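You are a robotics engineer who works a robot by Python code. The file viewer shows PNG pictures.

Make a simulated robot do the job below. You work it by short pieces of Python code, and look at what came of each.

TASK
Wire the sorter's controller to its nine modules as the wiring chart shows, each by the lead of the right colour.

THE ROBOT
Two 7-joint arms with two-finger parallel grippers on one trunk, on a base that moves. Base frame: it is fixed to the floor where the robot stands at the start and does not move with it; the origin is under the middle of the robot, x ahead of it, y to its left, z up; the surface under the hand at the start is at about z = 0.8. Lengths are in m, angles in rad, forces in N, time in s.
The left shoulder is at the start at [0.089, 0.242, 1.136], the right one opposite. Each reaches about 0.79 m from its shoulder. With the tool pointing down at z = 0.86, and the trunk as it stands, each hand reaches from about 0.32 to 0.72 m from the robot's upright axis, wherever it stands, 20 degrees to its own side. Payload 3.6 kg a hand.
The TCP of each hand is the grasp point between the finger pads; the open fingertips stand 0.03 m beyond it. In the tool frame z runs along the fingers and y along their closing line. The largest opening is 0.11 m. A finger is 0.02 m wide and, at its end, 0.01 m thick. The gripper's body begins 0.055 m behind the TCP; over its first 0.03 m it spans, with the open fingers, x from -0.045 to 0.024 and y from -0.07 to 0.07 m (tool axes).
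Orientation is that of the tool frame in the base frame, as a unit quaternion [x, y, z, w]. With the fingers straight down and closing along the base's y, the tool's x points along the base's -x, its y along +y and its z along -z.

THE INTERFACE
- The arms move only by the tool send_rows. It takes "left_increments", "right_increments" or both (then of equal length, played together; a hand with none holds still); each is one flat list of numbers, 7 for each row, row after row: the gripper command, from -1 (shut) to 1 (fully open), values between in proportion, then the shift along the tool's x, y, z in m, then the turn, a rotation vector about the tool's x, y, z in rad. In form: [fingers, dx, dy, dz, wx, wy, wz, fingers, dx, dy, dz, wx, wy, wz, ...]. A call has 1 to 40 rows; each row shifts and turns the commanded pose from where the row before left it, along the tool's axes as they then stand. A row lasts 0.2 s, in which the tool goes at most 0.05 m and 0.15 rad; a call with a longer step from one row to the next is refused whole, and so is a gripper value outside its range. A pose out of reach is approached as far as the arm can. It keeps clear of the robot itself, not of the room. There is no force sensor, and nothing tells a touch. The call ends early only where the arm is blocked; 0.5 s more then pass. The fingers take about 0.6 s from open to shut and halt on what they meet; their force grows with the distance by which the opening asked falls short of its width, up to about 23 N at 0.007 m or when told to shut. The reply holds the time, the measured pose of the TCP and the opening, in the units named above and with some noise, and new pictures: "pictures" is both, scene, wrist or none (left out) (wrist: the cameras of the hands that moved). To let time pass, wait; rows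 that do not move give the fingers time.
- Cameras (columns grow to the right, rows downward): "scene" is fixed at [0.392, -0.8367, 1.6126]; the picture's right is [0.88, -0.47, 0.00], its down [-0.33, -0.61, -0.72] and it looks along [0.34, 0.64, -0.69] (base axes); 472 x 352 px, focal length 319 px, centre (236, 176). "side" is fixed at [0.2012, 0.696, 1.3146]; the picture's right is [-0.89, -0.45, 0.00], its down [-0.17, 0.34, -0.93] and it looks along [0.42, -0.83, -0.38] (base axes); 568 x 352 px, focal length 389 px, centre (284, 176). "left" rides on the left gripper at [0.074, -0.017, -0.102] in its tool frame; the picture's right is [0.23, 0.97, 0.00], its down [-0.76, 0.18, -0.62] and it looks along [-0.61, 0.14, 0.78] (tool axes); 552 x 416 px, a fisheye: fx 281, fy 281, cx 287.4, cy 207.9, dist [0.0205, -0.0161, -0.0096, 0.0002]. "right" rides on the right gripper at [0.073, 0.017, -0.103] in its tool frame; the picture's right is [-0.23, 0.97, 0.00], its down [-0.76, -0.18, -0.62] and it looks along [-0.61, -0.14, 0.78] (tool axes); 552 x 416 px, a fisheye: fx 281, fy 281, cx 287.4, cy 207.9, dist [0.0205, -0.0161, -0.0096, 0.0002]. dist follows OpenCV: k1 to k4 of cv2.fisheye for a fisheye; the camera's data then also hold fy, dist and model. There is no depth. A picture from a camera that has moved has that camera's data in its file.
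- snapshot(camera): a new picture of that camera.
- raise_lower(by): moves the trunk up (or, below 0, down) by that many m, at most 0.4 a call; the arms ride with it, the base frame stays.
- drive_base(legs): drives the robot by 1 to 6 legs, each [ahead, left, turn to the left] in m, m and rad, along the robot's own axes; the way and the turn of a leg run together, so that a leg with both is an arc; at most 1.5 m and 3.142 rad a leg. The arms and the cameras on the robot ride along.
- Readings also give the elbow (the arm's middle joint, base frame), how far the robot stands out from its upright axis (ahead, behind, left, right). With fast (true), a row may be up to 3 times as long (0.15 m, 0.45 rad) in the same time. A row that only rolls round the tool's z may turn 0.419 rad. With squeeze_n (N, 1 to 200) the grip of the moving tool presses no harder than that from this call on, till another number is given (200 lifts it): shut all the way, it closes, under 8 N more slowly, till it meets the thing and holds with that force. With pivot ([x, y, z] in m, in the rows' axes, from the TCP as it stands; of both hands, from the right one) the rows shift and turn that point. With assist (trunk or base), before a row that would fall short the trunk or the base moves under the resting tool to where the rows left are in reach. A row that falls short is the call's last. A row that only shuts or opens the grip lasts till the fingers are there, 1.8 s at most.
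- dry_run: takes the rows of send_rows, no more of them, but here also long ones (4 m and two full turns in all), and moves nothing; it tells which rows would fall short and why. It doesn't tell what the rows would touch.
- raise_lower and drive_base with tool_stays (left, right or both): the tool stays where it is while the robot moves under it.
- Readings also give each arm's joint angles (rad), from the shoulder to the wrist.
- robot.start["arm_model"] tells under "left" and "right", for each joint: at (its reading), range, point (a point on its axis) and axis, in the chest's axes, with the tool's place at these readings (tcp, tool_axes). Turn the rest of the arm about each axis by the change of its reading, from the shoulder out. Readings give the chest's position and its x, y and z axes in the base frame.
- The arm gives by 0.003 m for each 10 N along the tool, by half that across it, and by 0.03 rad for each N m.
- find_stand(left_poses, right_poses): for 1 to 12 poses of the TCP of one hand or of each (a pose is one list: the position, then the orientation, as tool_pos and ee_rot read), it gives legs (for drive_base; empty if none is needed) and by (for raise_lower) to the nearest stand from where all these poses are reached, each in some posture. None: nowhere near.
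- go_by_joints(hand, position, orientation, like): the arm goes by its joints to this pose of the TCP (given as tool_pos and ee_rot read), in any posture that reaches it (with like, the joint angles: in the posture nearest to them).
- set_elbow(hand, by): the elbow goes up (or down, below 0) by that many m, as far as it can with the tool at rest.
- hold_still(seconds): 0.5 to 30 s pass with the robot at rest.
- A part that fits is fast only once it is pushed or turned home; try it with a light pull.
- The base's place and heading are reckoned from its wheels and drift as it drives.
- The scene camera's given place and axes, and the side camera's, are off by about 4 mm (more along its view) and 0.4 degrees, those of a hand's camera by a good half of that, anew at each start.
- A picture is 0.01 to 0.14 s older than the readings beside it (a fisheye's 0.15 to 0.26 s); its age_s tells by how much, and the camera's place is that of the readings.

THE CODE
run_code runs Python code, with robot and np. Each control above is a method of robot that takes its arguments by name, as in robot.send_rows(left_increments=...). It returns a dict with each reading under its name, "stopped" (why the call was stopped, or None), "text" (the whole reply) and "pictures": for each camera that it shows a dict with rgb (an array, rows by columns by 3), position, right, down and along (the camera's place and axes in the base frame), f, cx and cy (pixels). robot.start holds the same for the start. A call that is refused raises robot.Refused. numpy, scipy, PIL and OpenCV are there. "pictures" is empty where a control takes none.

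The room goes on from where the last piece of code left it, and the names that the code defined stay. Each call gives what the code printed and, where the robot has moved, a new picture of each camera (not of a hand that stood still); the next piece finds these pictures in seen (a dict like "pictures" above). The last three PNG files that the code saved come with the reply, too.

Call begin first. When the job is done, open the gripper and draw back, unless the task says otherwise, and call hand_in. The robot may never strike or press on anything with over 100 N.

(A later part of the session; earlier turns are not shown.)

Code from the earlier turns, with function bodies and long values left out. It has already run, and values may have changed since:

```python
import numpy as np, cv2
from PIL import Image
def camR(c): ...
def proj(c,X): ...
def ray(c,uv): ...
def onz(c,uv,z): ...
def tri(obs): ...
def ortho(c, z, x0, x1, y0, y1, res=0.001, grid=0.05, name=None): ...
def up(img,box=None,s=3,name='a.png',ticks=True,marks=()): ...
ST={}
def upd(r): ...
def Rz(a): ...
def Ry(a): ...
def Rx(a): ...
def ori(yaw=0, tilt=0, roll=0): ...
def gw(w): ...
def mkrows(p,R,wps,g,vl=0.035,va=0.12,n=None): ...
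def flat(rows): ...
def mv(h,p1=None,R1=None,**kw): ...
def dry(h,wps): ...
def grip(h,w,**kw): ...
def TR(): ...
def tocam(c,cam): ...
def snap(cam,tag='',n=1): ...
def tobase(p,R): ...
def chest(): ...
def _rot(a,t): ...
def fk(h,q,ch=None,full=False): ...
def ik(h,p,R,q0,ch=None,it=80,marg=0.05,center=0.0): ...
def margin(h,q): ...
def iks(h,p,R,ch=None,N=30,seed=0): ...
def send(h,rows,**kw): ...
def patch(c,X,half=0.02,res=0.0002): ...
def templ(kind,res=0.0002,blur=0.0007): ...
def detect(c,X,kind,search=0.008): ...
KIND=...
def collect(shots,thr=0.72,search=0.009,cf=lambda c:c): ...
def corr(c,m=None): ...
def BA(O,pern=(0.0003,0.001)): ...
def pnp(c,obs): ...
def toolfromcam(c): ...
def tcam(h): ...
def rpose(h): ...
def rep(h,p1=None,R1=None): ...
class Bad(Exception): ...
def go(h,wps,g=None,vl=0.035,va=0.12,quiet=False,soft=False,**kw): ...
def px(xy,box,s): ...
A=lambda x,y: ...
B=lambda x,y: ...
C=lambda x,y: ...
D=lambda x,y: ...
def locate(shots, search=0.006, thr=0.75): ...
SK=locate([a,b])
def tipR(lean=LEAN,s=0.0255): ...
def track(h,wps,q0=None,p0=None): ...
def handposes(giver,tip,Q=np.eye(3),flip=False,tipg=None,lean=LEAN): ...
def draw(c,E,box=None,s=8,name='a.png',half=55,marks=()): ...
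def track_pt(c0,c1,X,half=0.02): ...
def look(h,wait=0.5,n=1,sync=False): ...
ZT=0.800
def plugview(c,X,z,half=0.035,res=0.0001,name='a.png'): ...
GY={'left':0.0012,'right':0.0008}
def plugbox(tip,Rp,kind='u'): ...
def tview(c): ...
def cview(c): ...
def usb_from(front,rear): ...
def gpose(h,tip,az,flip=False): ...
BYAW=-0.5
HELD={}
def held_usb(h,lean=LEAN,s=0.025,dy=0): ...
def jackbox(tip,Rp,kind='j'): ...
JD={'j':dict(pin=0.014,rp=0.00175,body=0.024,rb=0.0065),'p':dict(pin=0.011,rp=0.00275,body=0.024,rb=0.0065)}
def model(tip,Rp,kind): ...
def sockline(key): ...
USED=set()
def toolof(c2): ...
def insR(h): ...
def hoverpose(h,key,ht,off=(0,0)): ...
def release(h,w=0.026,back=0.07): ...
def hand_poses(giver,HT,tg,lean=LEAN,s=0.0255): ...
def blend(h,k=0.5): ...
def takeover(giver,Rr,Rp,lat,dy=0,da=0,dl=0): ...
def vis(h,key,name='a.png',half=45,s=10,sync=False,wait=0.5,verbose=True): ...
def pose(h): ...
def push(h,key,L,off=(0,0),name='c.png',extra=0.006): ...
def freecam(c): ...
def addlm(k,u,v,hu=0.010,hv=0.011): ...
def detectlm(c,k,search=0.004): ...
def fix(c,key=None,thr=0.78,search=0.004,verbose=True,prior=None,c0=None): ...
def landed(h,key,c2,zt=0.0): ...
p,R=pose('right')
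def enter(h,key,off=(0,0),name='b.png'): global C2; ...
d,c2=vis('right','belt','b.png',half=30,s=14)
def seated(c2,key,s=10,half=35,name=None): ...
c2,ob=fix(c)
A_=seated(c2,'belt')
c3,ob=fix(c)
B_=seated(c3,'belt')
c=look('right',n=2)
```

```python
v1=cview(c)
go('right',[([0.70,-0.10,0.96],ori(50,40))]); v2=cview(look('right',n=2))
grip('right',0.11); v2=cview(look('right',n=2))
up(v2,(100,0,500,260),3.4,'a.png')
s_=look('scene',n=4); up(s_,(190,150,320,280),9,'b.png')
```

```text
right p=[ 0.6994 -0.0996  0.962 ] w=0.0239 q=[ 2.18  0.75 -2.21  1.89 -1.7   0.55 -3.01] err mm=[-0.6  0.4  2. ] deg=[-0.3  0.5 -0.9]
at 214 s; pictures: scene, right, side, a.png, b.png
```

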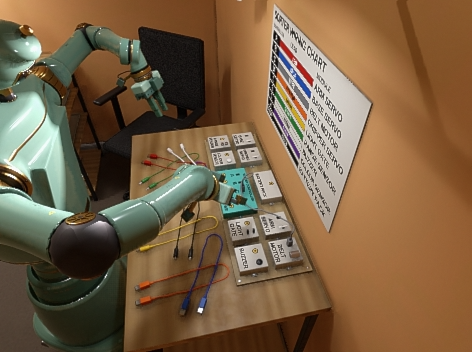

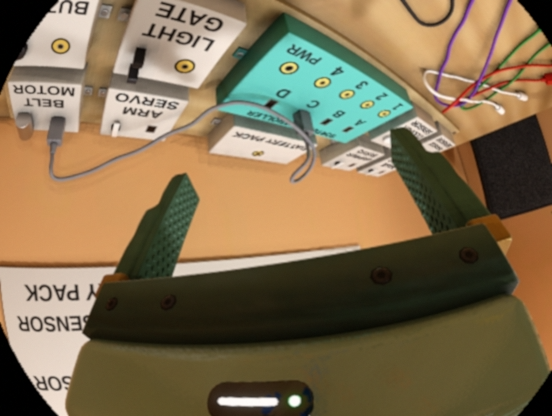

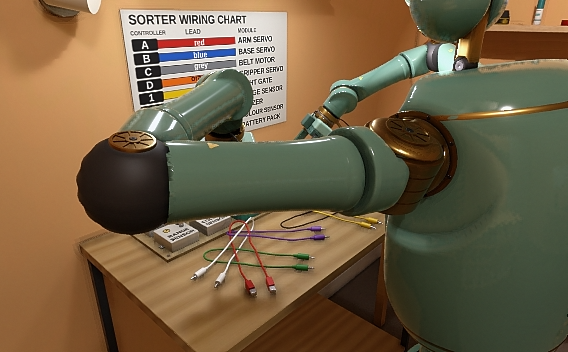

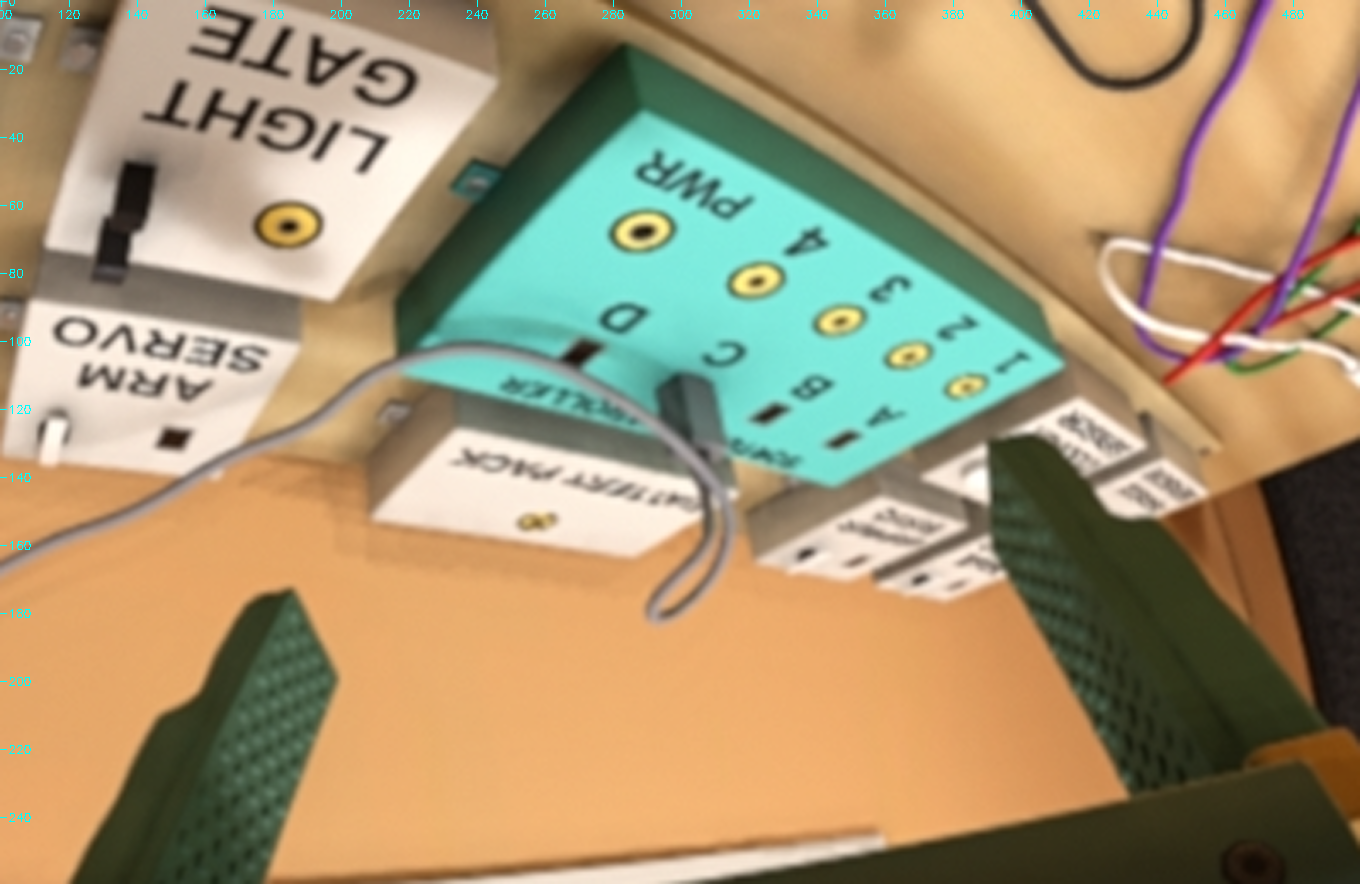

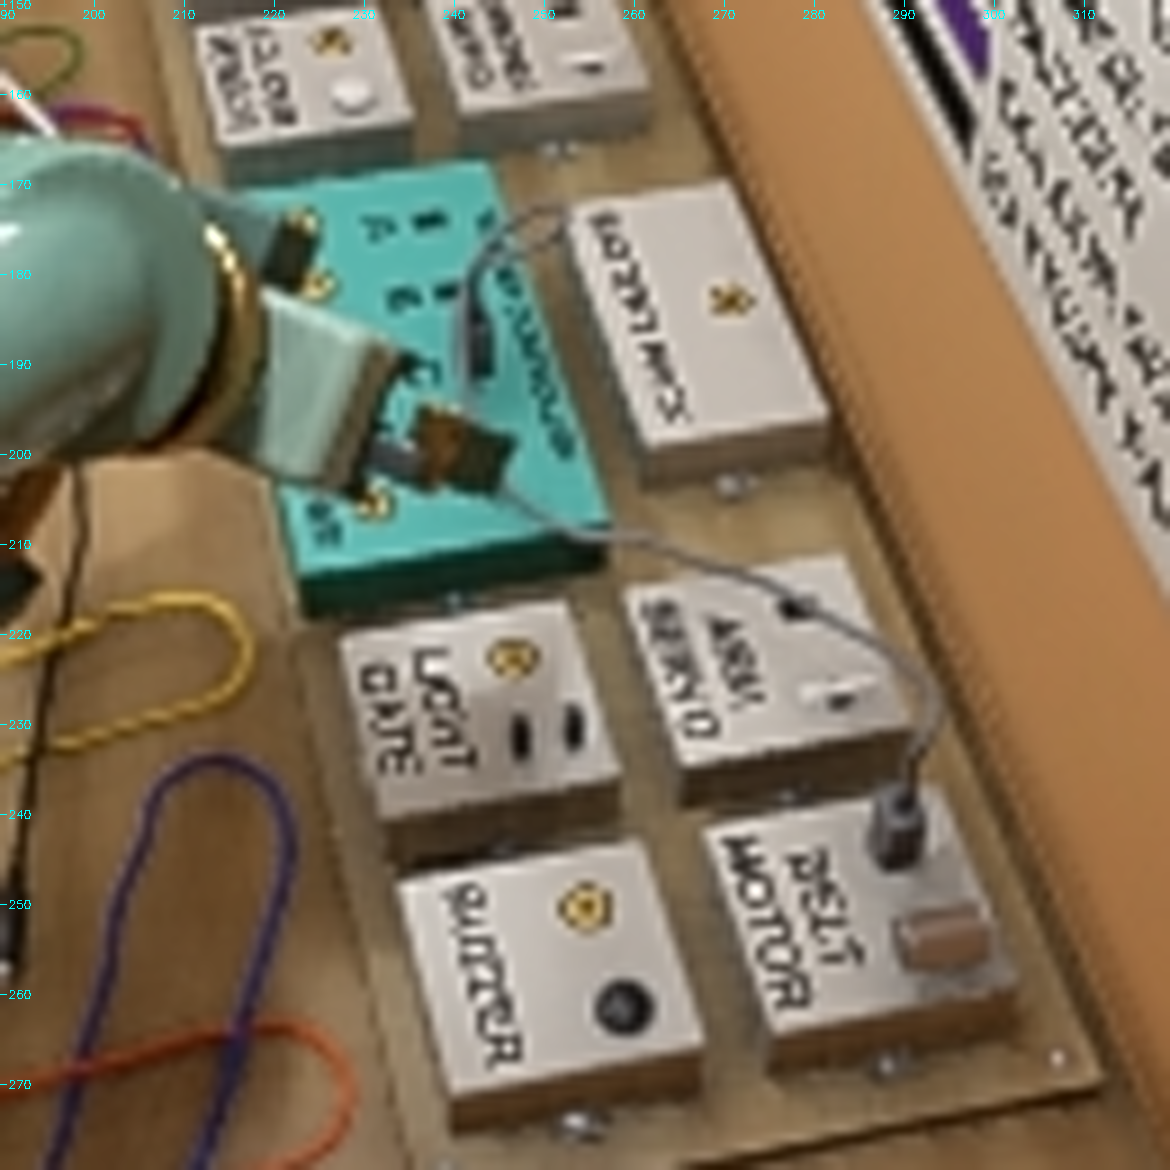

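```python
go('right',[([0.58,-0.22,1.02],ori(0,20))])
def jpose(h,front,az,lean=35,r=0.0065,back=0.0105):
    # front: xy of the body's front face; tool tilted by 90-lean toward the tail
    R=ori(az+180,-(90-lean)); a=np.array([np.cos(np.radians(az)),np.sin(np.radians(az)),0]); l=np.radians(lean)
    xc=-(0.0012+0.01*np.cos(l)-r)/np.cos(l)
    X=np.r_[front,ZT+r]-a*back
    return X-R@np.array([xc,GY[h],0.03]),R
for nm,f,az in[('yellow',(0.44,-0.09),194),('black',(0.585,-0.18),259),('purple',(0.5,0.04),229),('green',(0.45,0.17),212),('white',(0.60,0.345),106)]:
    for h in('left','right'):
        p,R=jpose(h,np.array(f),az); s=iks(h,p,R,N=10)
        print(nm,h,[(q.round(2).tolist(),round(margin(h,q),2)) for q in s[:3]])
```

```text
right p=[ 0.577  -0.2192  1.0232] w=0.1097 q=[ 2.5   1.05 -2.16  2.3  -2.03  1.5  -2.37] err mm=[-3.   0.8  3.2] deg=[-0.   0.3 -0.9]
yellow left [([1.33, -0.15, -1.64, 1.0, -1.58, 1.86, -2.42], 0.25), ([1.17, -0.16, -1.36, 1.0, 2.57, -2.09, 2.1], 0.24)]
yellow right []
black left [([1.27, 0.03, -1.53, 1.22, -1.5, 0.79, -1.16], 0.44), ([1.24, 0.03, -1.49, 1.22, 2.01, -0.83, 2.41], 0.43)]
black right [([1.75, 0.08, -2.26, 1.41, 2.48, -2.35, 0.81], 0.31), ([1.79, 0.03, -2.34, 1.41, -2.25, 2.23, 2.28], 0.23)]
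purple left [([1.22, 0.55, -1.47, 1.6, -1.46, 1.4, -1.9], 0.91), ([1.24, 0.55, -1.49, 1.6, 2.49, -1.38, 2.02], 0.37)]
purple right []
green left [([1.17, 0.79, -1.41, 1.71, -1.64, 1.82, -2.35], 0.65), ([1.34, 0.79, -1.65, 1.71, 2.69, -1.67, 1.8], 0.17)]
green right []
white left [([1.74, 0.32, -2.24, 1.45, 2.37, -2.35, 0.74], 0.33), ([1.81, 0.26, -2.36, 1.45, -2.32, 2.19, 2.24], 0.2)]
white right []
at 217 s; pictures: scene, right, side
```

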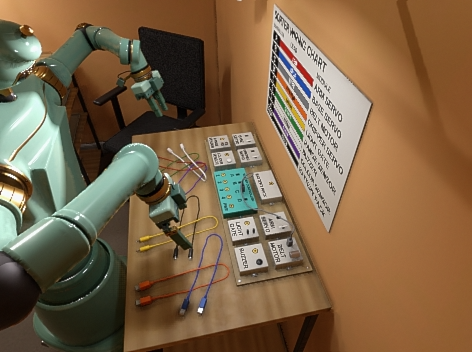

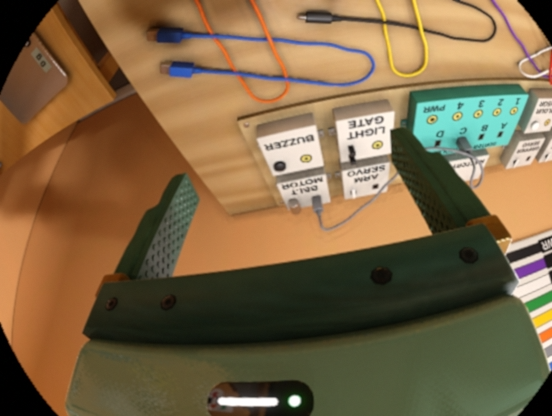

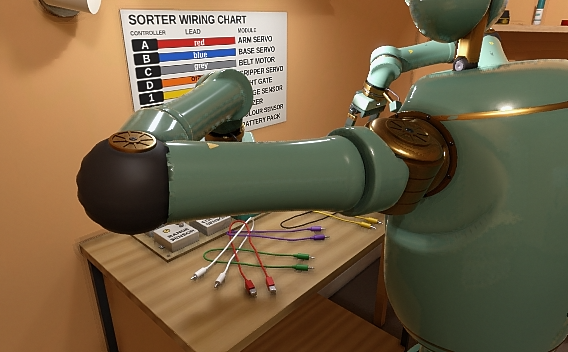

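```python
blend('right',0.8)
go('right',[([0.50,-0.36,1.05],ori(-10,15))])
p,R=jpose('left',np.array([0.44,-0.09]),194)
wp=[([0.52,0.10,1.0],ori(10,0)),([0.47,-0.05,0.93],ori(14,-35))]
print(dry('left',wp+[(p+[0,0,0.04],R),(p,R)]))
go('left',wp); blend('left'); grip('left',0.05)
c=cview(look('left',n=2)); plugview(c,[0.46,-0.10],ZT+0.0065,0.05,0.00012)
```

```text
blend right [-2.5  0.8  3. ] [ -3.4   6.4 -15.2]
right p=[ 0.501  -0.3602  1.0535] w=0.1097 q=[ 2.76  1.63 -2.15  2.33 -2.28  2.16 -3.01] err mm=[ 1.  -0.2  3.5] deg=[ 0.   0.  -0.2]
every row is in reach
left p=[ 0.4698 -0.052   0.9301] w=0.0301 q=[ 1.81  0.01 -1.79  1.55  2.69 -1.52  2.05] err mm=[-0.2 -2.   0.1] deg=[ 0.1 -0.1 -0.4]
  blend left [-0.6 -0.6  0.1] [-1.  -3.5 -5.5]
at 223 s; pictures: scene, right, left, side, a.png
```

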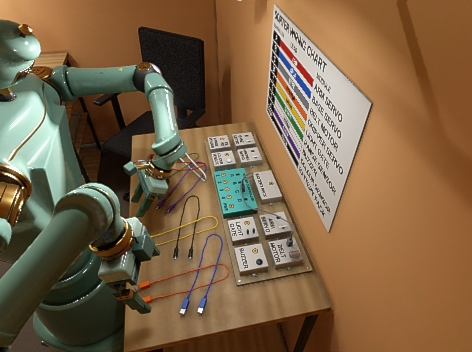

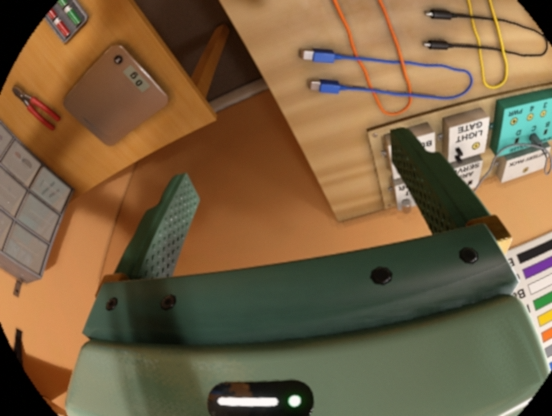

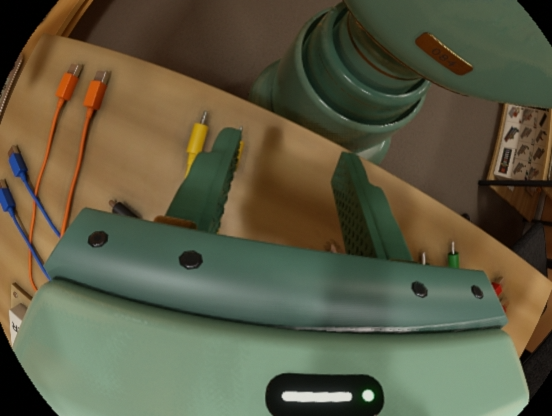

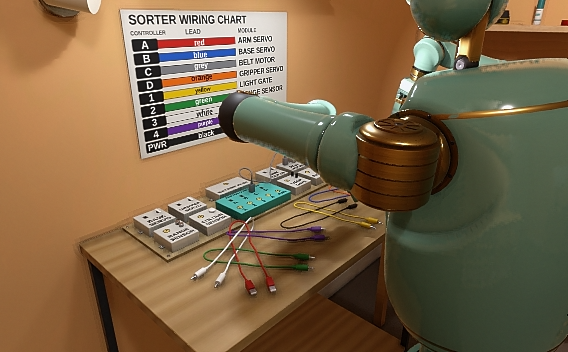

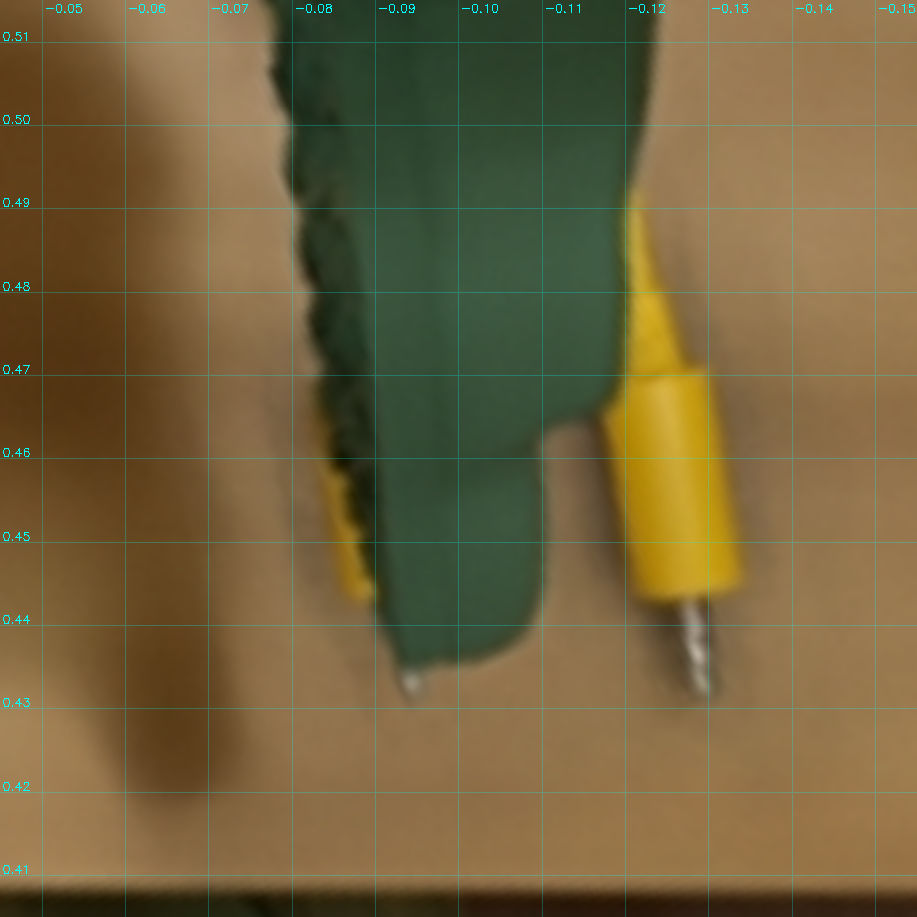

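```python
JD['j']=dict(pin=0.0135,rp=0.00175,body=0.025,rb=0.00625)
def jplug(front,az,kind='j'):
    Rp=ori(az+180,0); return np.r_[front,ZT+JD[kind]['rb']]+Rp[:,0]*JD[kind]['pin'],Rp
def jshow(h,front,az,kind='j',name='a.png'):
    c=cview(look(h,n=2)); tip,Rp=jplug(front,az,kind)
    A_=draw(c,jackbox(tip,Rp,kind),None,7,None,50)
    m=tip-Rp[:,0]*0.02; B_=plugview(c,m,ZT+JD[kind]['rb'],0.03,0.0001,None)
    hh=max(A_.shape[0],B_.shape[0]); pad=lambda I:np.pad(I,((0,hh-I.shape[0]),(0,0),(0,0)))
    Image.fromarray(np.hstack([pad(A_),pad(B_)])).save(name); return c
F=np.array([0.444,-0.092]); AZ=190
p,R=jpose('left',F,AZ,r=0.00625)
grip('left',0.026)
go('left',[(p+[0,0,0.035],R)]); blend('left'); c=jshow('left',F,AZ)
```

```text
left p=[ 0.4754 -0.0868  0.8628] w=0.0259 q=[ 1.37 -0.18 -1.58  0.99  2.82 -2.01  2.  ] err mm=[-1.2  0.6  1.2] deg=[-0.   0.2  0.1]
  blend left [-1.8  0.9  0.6] [-0.6  1.6  2.1]
at 226 s; pictures: scene, left, side, a.png
```

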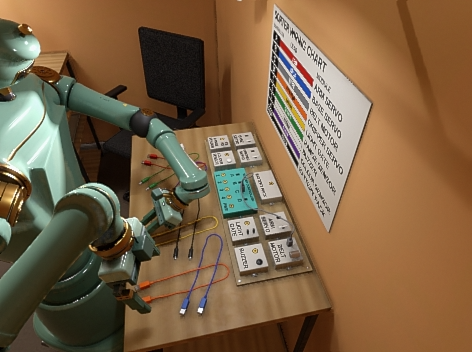

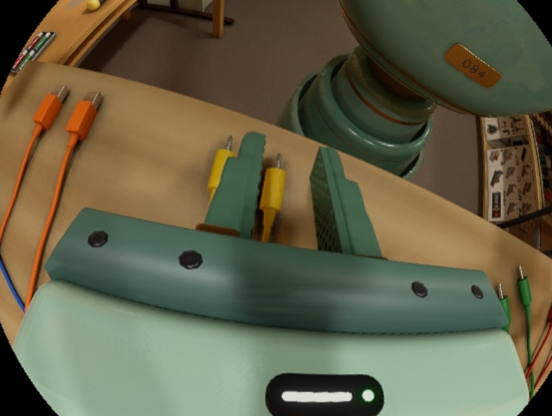

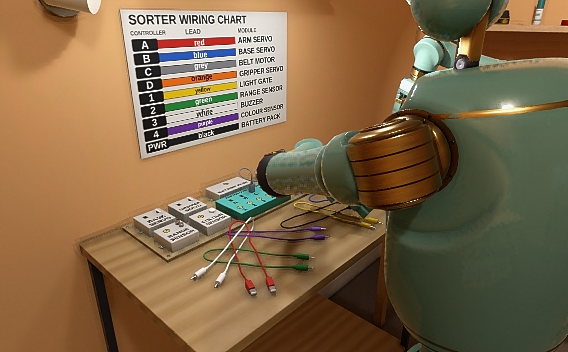

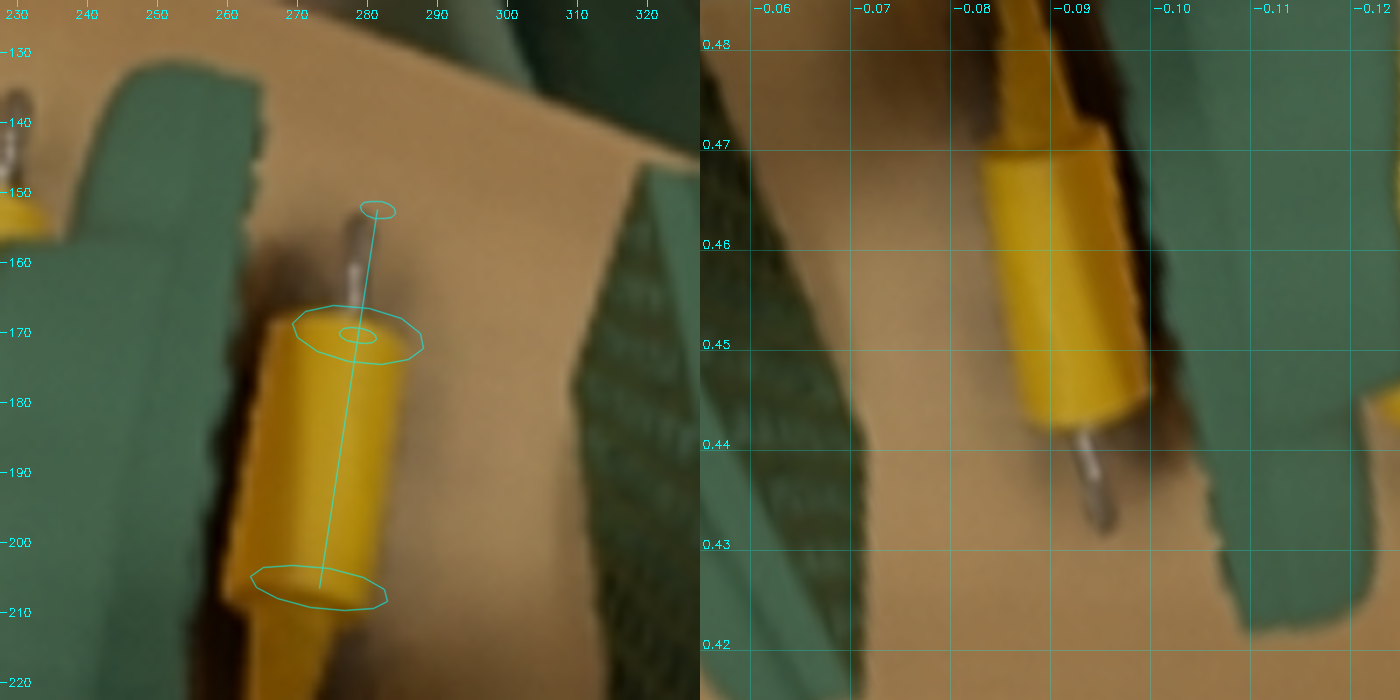

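```python
def jpick(h,F,AZ,kind='j',lean=35,back=0.0105,lift=0.04):
    p,R=jpose(h,F,AZ,lean,JD[kind]['rb'],back); tip,Rp=jplug(F,AZ,kind)
    go(h,[(p+[0,0,0.012],R),(p,R)],vl=0.008,quiet=True); c=look(h); print('at pick',np.round((c['tp']-p)*1000,1),np.round((c['rp']-p)*1000,1))
    A_=draw(cview(c),jackbox(tip,Rp,kind),None,7,None,50)
    grip(h,0); print('width',ST[h+'_width'])
    if not 0.009<ST[h+'_width']<0.0145:
        Image.fromarray(A_).save('a.png'); raise Bad('width')
    HELD[h]=dict(tip=R.T@(tip-p),Rp=R.T@Rp,kind=kind,lean=lean)
    go(h,[(p+[0,0,lift],R)],vl=0.01,quiet=True); c=look(h,n=2); H=HELD[h]
    B_=draw(tview(c),jackbox(H['tip'],H['Rp'],kind),None,7,None,50); Image.fromarray(np.hstack([A_,B_])).save('a.png'); print(H['tip'],ST[h+'_width']); return c
F=np.array([0.4445,-0.0937])
c=jpick('left',F,190)
```

```text
at pick [ 0.3 -0.7 -1.1] [1.7 1.2 0.2]
width 0.0116
[0.0099 0.0012 0.0497] 0.0116
at 230 s; pictures: scene, left, side, a.png
```

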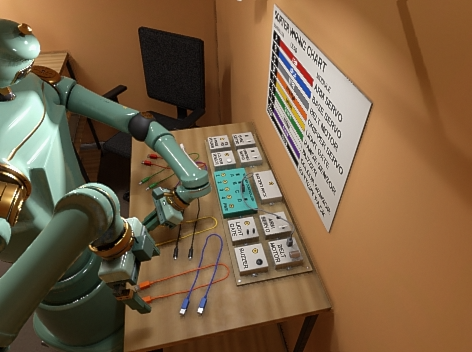

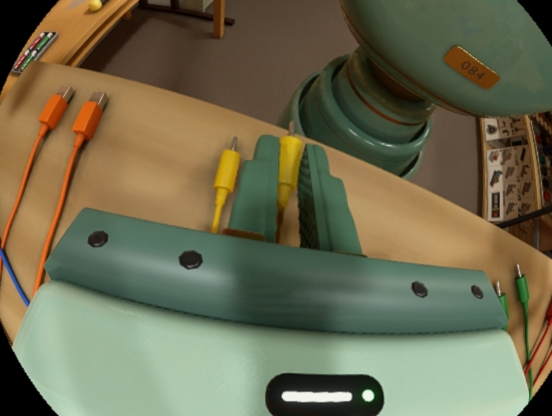

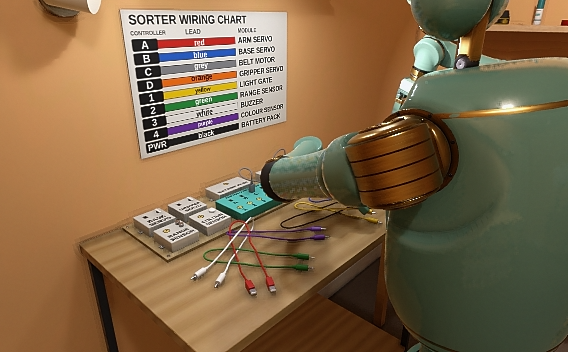

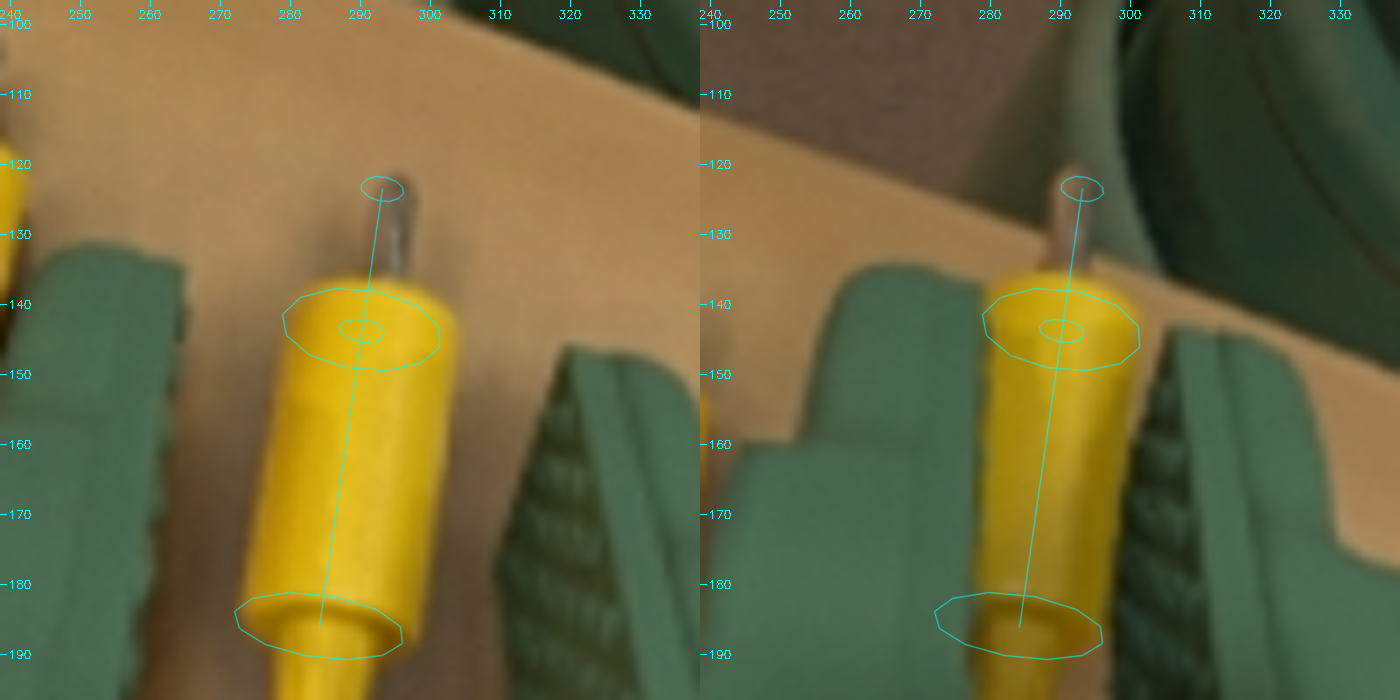

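```python
HELD['left']['yaw']=-30
hp=hoverpose('left','light',0.03)
p,R=pose('left')
wp=[([0.52,-0.07,0.93],ori(5,-35)),([0.62,-0.07,0.97],ori(-15,5)),(hp[0]+[-0.04,0.02,0.02],hp[1]),hp]
print(dry('left',wp)); go('left',wp,vl=0.025,va=0.1)
d,c2=vis('left','light',half=55,s=9,sync=True)
up(c2,(265,110,320,200),12,'b.png')
```

```text
every row is in reach
left p=[ 0.7495 -0.1132  0.9136] w=0.0116 q=[ 1.43 -0.2  -1.28  1.    1.14 -1.4   1.04] err mm=[ 0.3 -1.1 -1.1] deg=[ 0.2 -0.2  0.1]
  pnp n=16 rms 0.13 rot [-2.  1.  1.] | tip [ 2.6 -0.7 29.3] cmd [ 0.  0. 30.] read [ 1.8 -1.1 29.9] w 0.0116
at 236 s; pictures: scene, left, side, a.png, b.png
```

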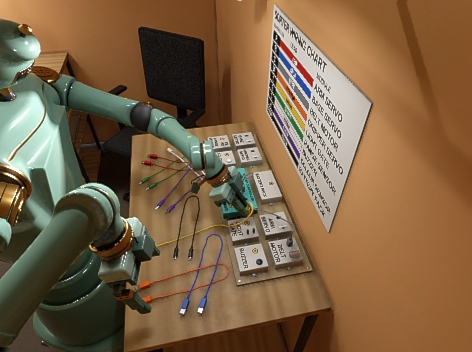

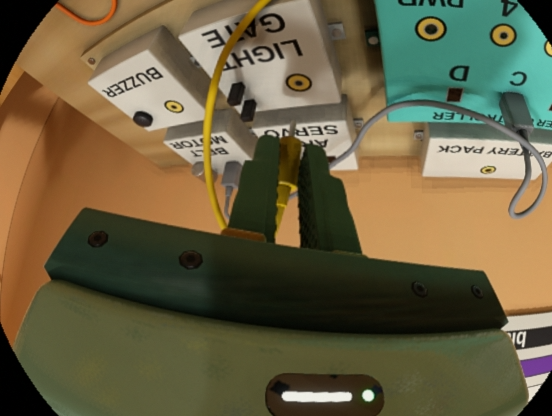

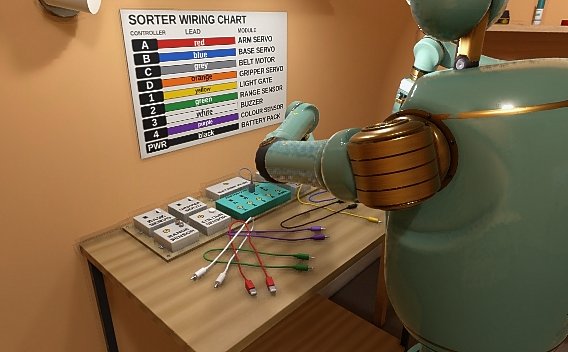

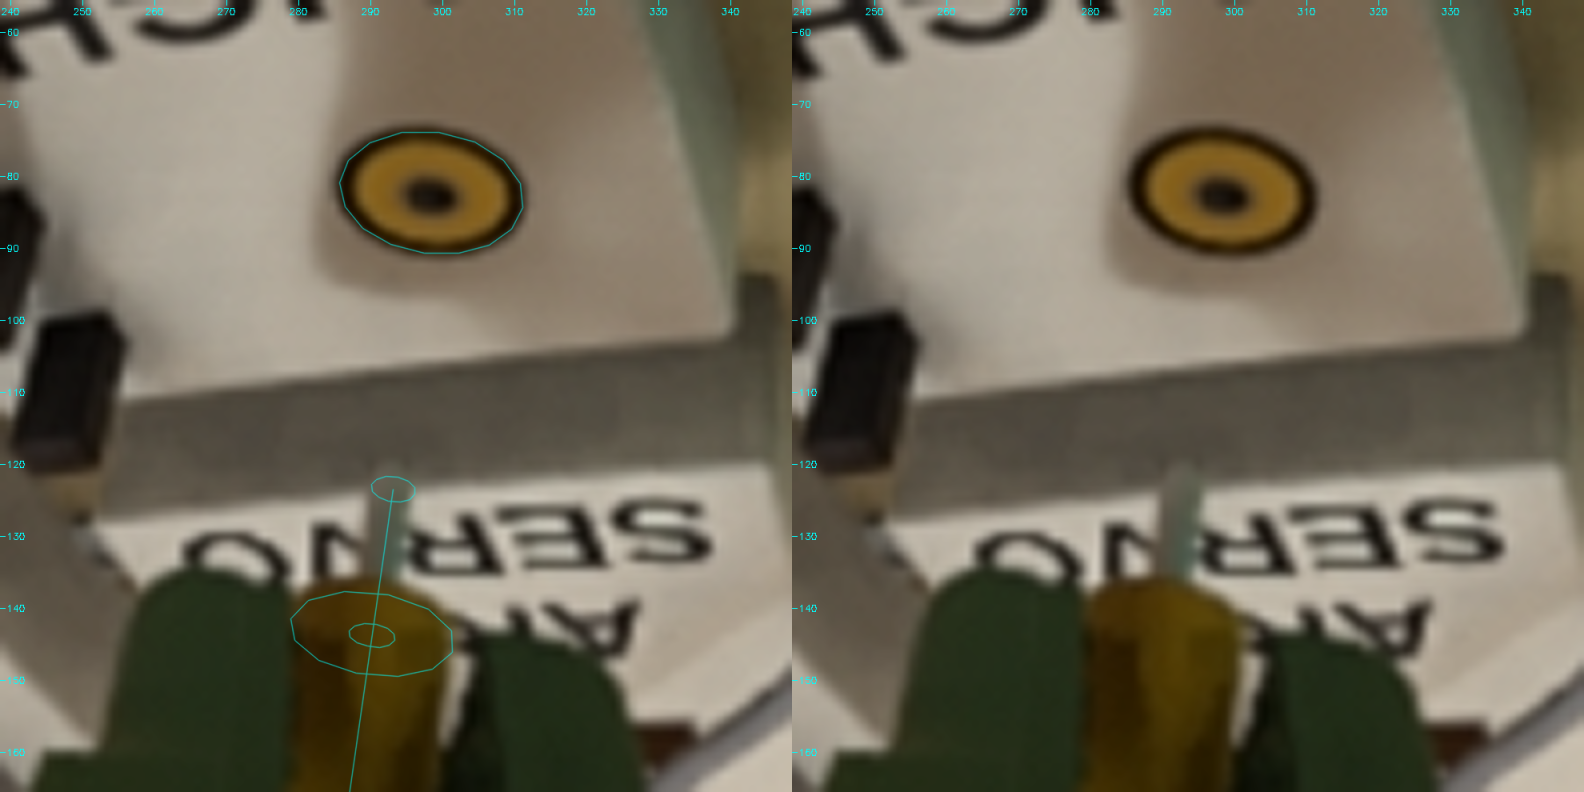

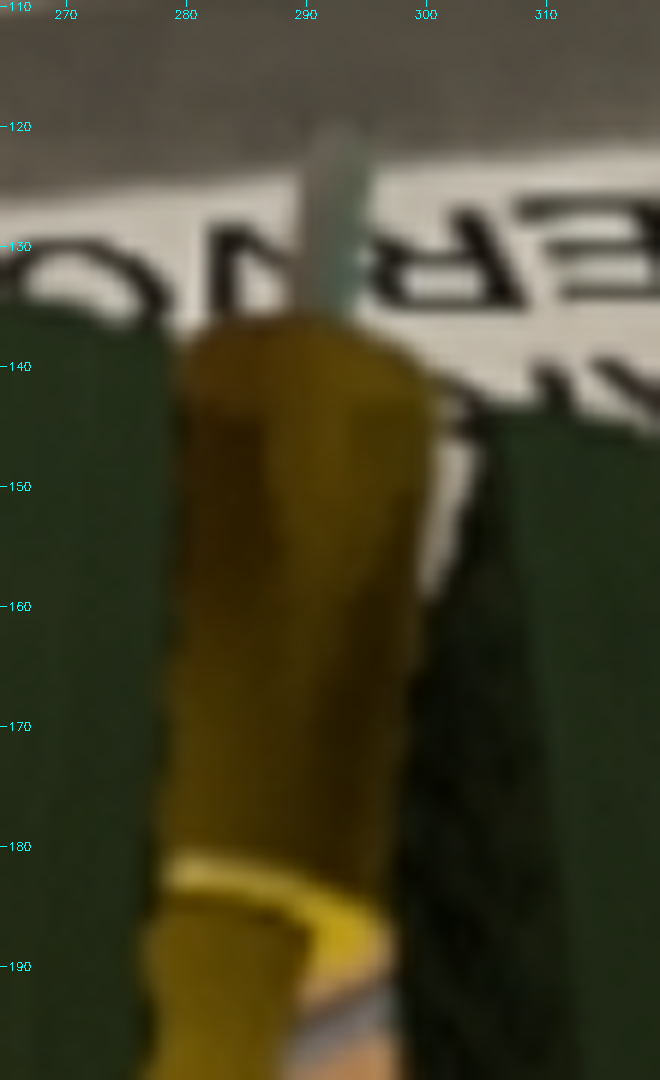

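```python
def adj(h,dy=0,da=0,dl=0):
    H=HELD[h]; a=H['Rp'][:,0]; lat=np.cross([0,1,0],a); H['tip']=H['tip']+np.array([0,dy,0])+da*a+dl*lat
adj('left',-0.0002,0.0011)
d=enter('left','light')
```

```text
pnp n=16 rms 0.13 rot [-2.  1.  1.] | tip [-0.4  0.3  3.9] cmd [0. 0. 4.] read [-1.4 -0.1  3.3] w 0.0116
  pnp n=15 rms 0.11 rot [-2.  1.  1.] | tip [ 0.7 -0.2  3.5] cmd [0. 0. 3.] read [-0.4 -0.8  3.7] w 0.0116
  pnp n=15 rms 0.12 rot [-2. -7.  3.] | tip [-0.7  0.9 -1.3] cmd [ 0.   0.  -4.5] read [-0.5  1.8 -1.4] w 0.0116
at 241 s; pictures: scene, left, side, b.png
```

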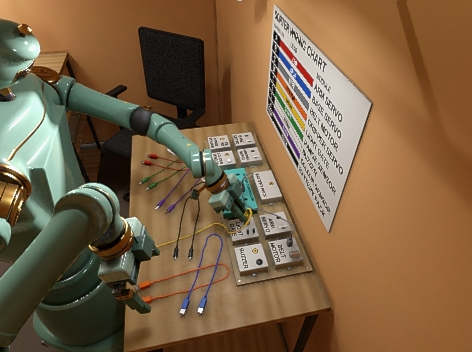

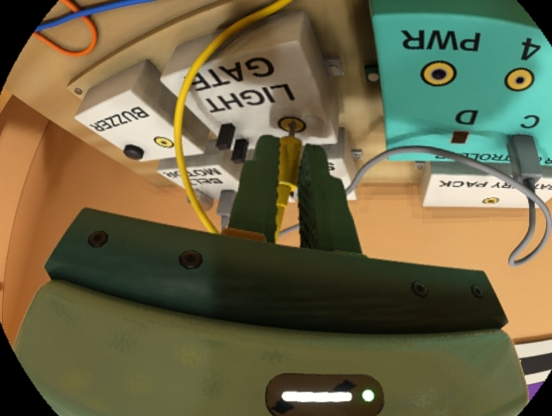

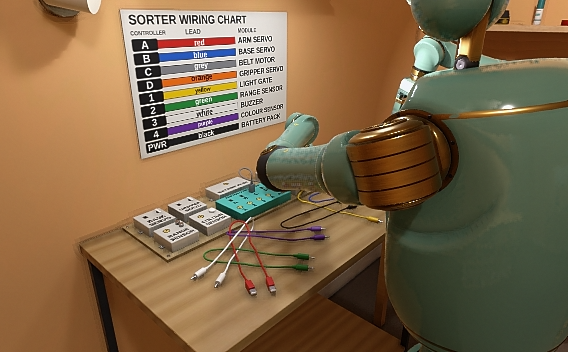

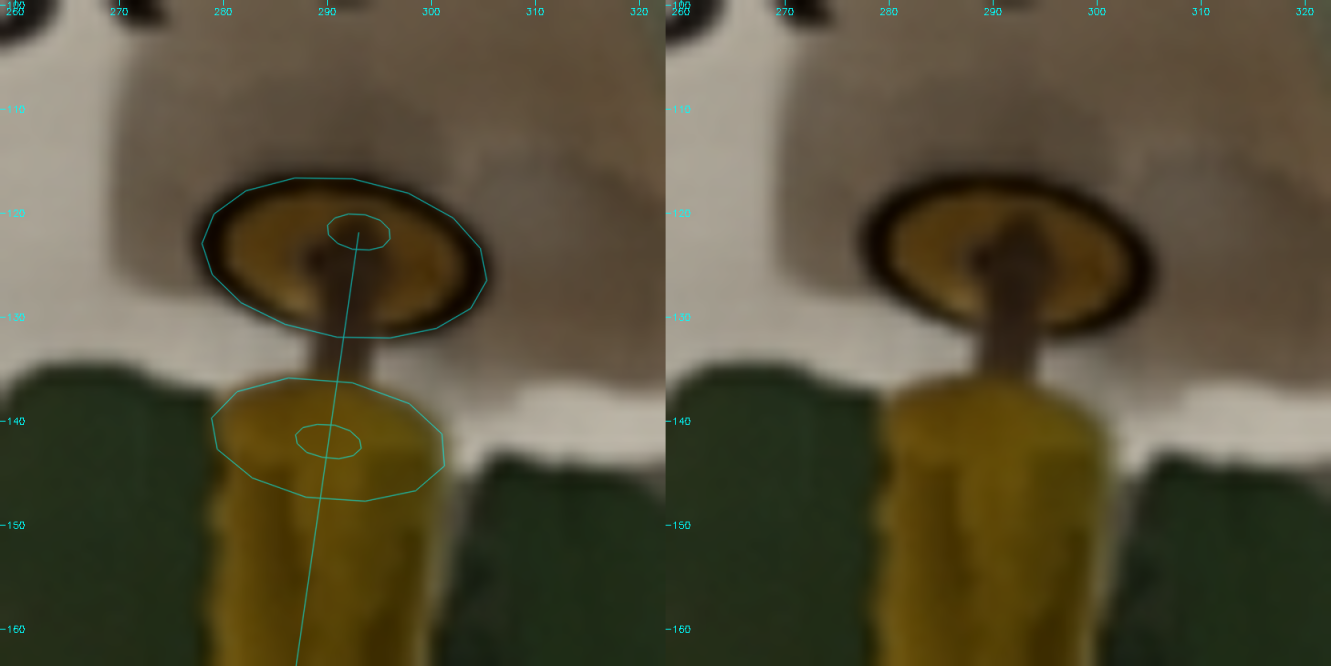

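```python
def retry(h,key,zt=0.0):
    c2=C2; p,R=pose(h); mv(h,p+[0,0,0.009],vl=0.003,quiet=True); landed(h,key,c2,zt); return enter(h,key)
d=retry('left','light')
if d[2]<-0.003: print(push('left','light',0.0135,extra=0.007))
```

```text
tip moved by [-1.8  0.8  1.3] offset from socket [-2.5  1.7  0. ]
  pnp n=16 rms 0.12 rot [ 2. -7.  2.] | tip [-0.5 -0.1  4.4] cmd [0. 0. 4.] read [-1.8 -0.4  4.2] w 0.0116
  pnp n=15 rms 0.08 rot [2. 1. 0.] | tip [-0.7  0.1  3.2] cmd [0. 0. 3.] read [-2.4 -0.5  2.5] w 0.0116
  pnp n=13 rms 0.11 rot [-3.  1.  1.] | tip [ 0.6 -0.4 -3.9] cmd [ 0.   0.  -4.5] read [-1.4 -0.6 -4. ] w 0.0116
  pnp n=14 rms 0.10 rot [-5.  2.  1.] | tip [ 0.6 -0.4 -7.7] cmd [ 0.  0. -9.] read [-0.2 -1.9 -6.7] w 0.0116
  pnp n=14 rms 0.13 rot [-7.  0.  1.] | tip [ 0.6 -0.4 -9.7] cmd [  0.    0.  -14.5] read [-1.1 -0.9 -9.5] w 0.0116
  pnp n=11 rms 0.14 rot [-6. -0.  1.] | tip [  0.6  -0.4 -13.6] cmd [  0.    0.  -17.5] read [ -0.8  -0.3 -13.5] w 0.0116
  pnp n=10 rms 0.15 rot [-13.  -1.  -1.] | tip [  0.7  -0.4 -13.6] cmd [  0.    0.  -20.5] read [ -0.2  -0.4 -14.2] w 0.0116
  pnp n=11 rms 0.08 rot [ 1. -1. -1.] | tip [  0.6  -0.4 -13.6] cmd [  0.    0.  -11.6] read [ -1.   -1.3 -13.6] w 0.0116
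pushed to -13.6, under a light pull -13.6
True
at 254 s; pictures: scene, left, side, b.png, c.png
```

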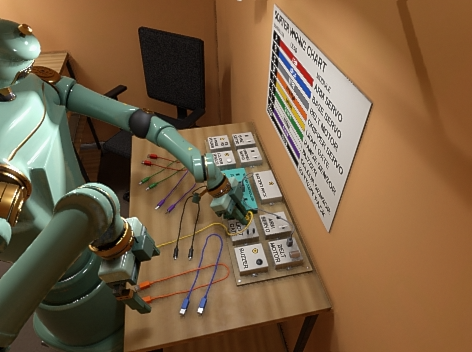

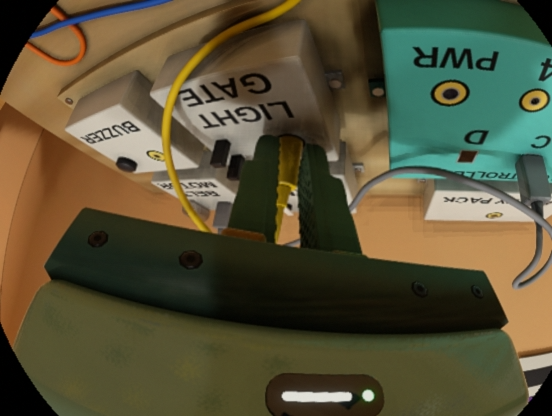

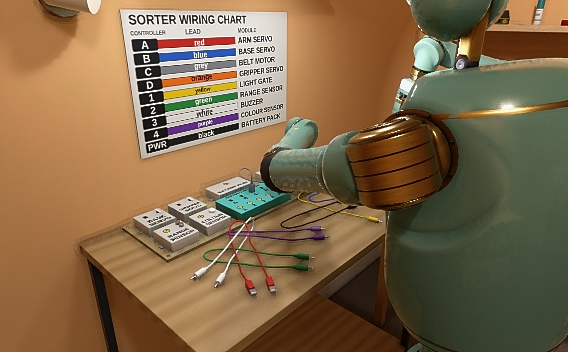

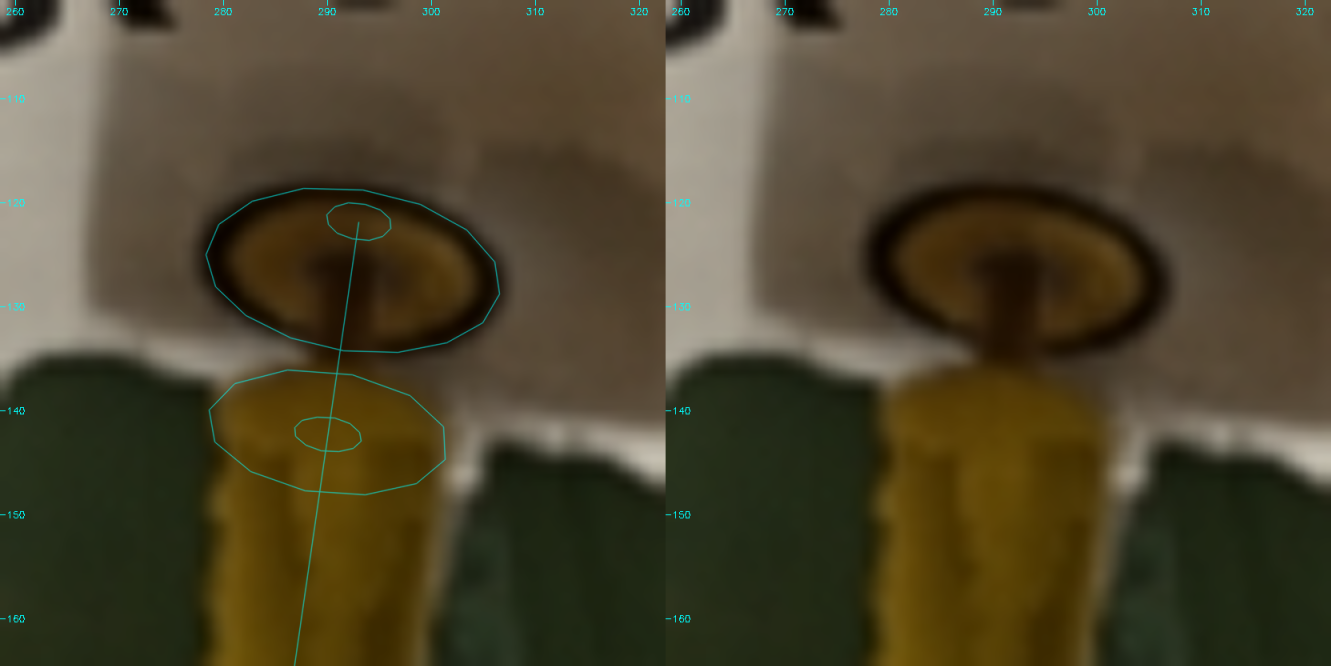

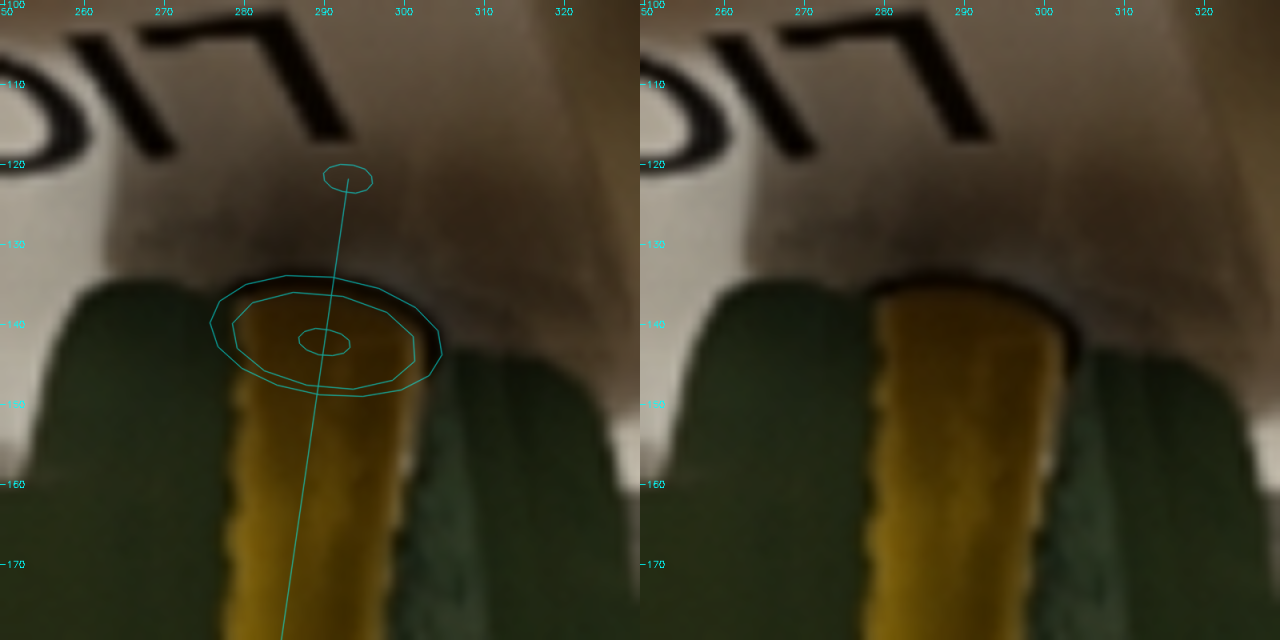

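```python
def release(h,w=0.024,back=0.07):
    grip(h,w); p,R=pose(h); b=-R[:,2].copy(); b[2]=0; b/=np.linalg.norm(b)
    go(h,[(p-R[:,2]*0.02,R),(p-R[:,2]*0.02+b*back*0.8+[0,0,back*0.6],R)],vl=0.012,quiet=True)
release('left'); USED.add('light'); HELD.pop('left')
c=look('left',n=2); c2,ob=fix(c); seated(c2,'light',name='b.png')
p,R=jpose('left',np.array([0.585,-0.18]),259)
wp=[([0.62,-0.06,0.98],ori(0,10)),([0.57,-0.10,0.95],ori(60,-25)),(p+[-0.02,0.0,0.07],R)]
print(dry('left',wp+[(p,R)]))
go('left',wp); blend('left'); grip('left',0.10)
c=cview(look('left',n=2)); plugview(c,[0.57,-0.16],ZT+0.006,0.05,0.00012)
```

```text
pnp n=20 rms 0.06 rot [-1.  1. -1.] |every row is in reach
left p=[ 0.5722 -0.1458  0.8979] w=0.0240 q=[ 1.07  0.02 -1.11  1.45  1.7  -1.22  2.8 ] err mm=[-0.3  2.   1.3] deg=[-0.1 -0.  -0.1]
  blend left [-0.6  1.2  1. ] [ 2.4 -0.8 -0.7]
at 264 s; pictures: scene, left, side, b.png, a.png
```

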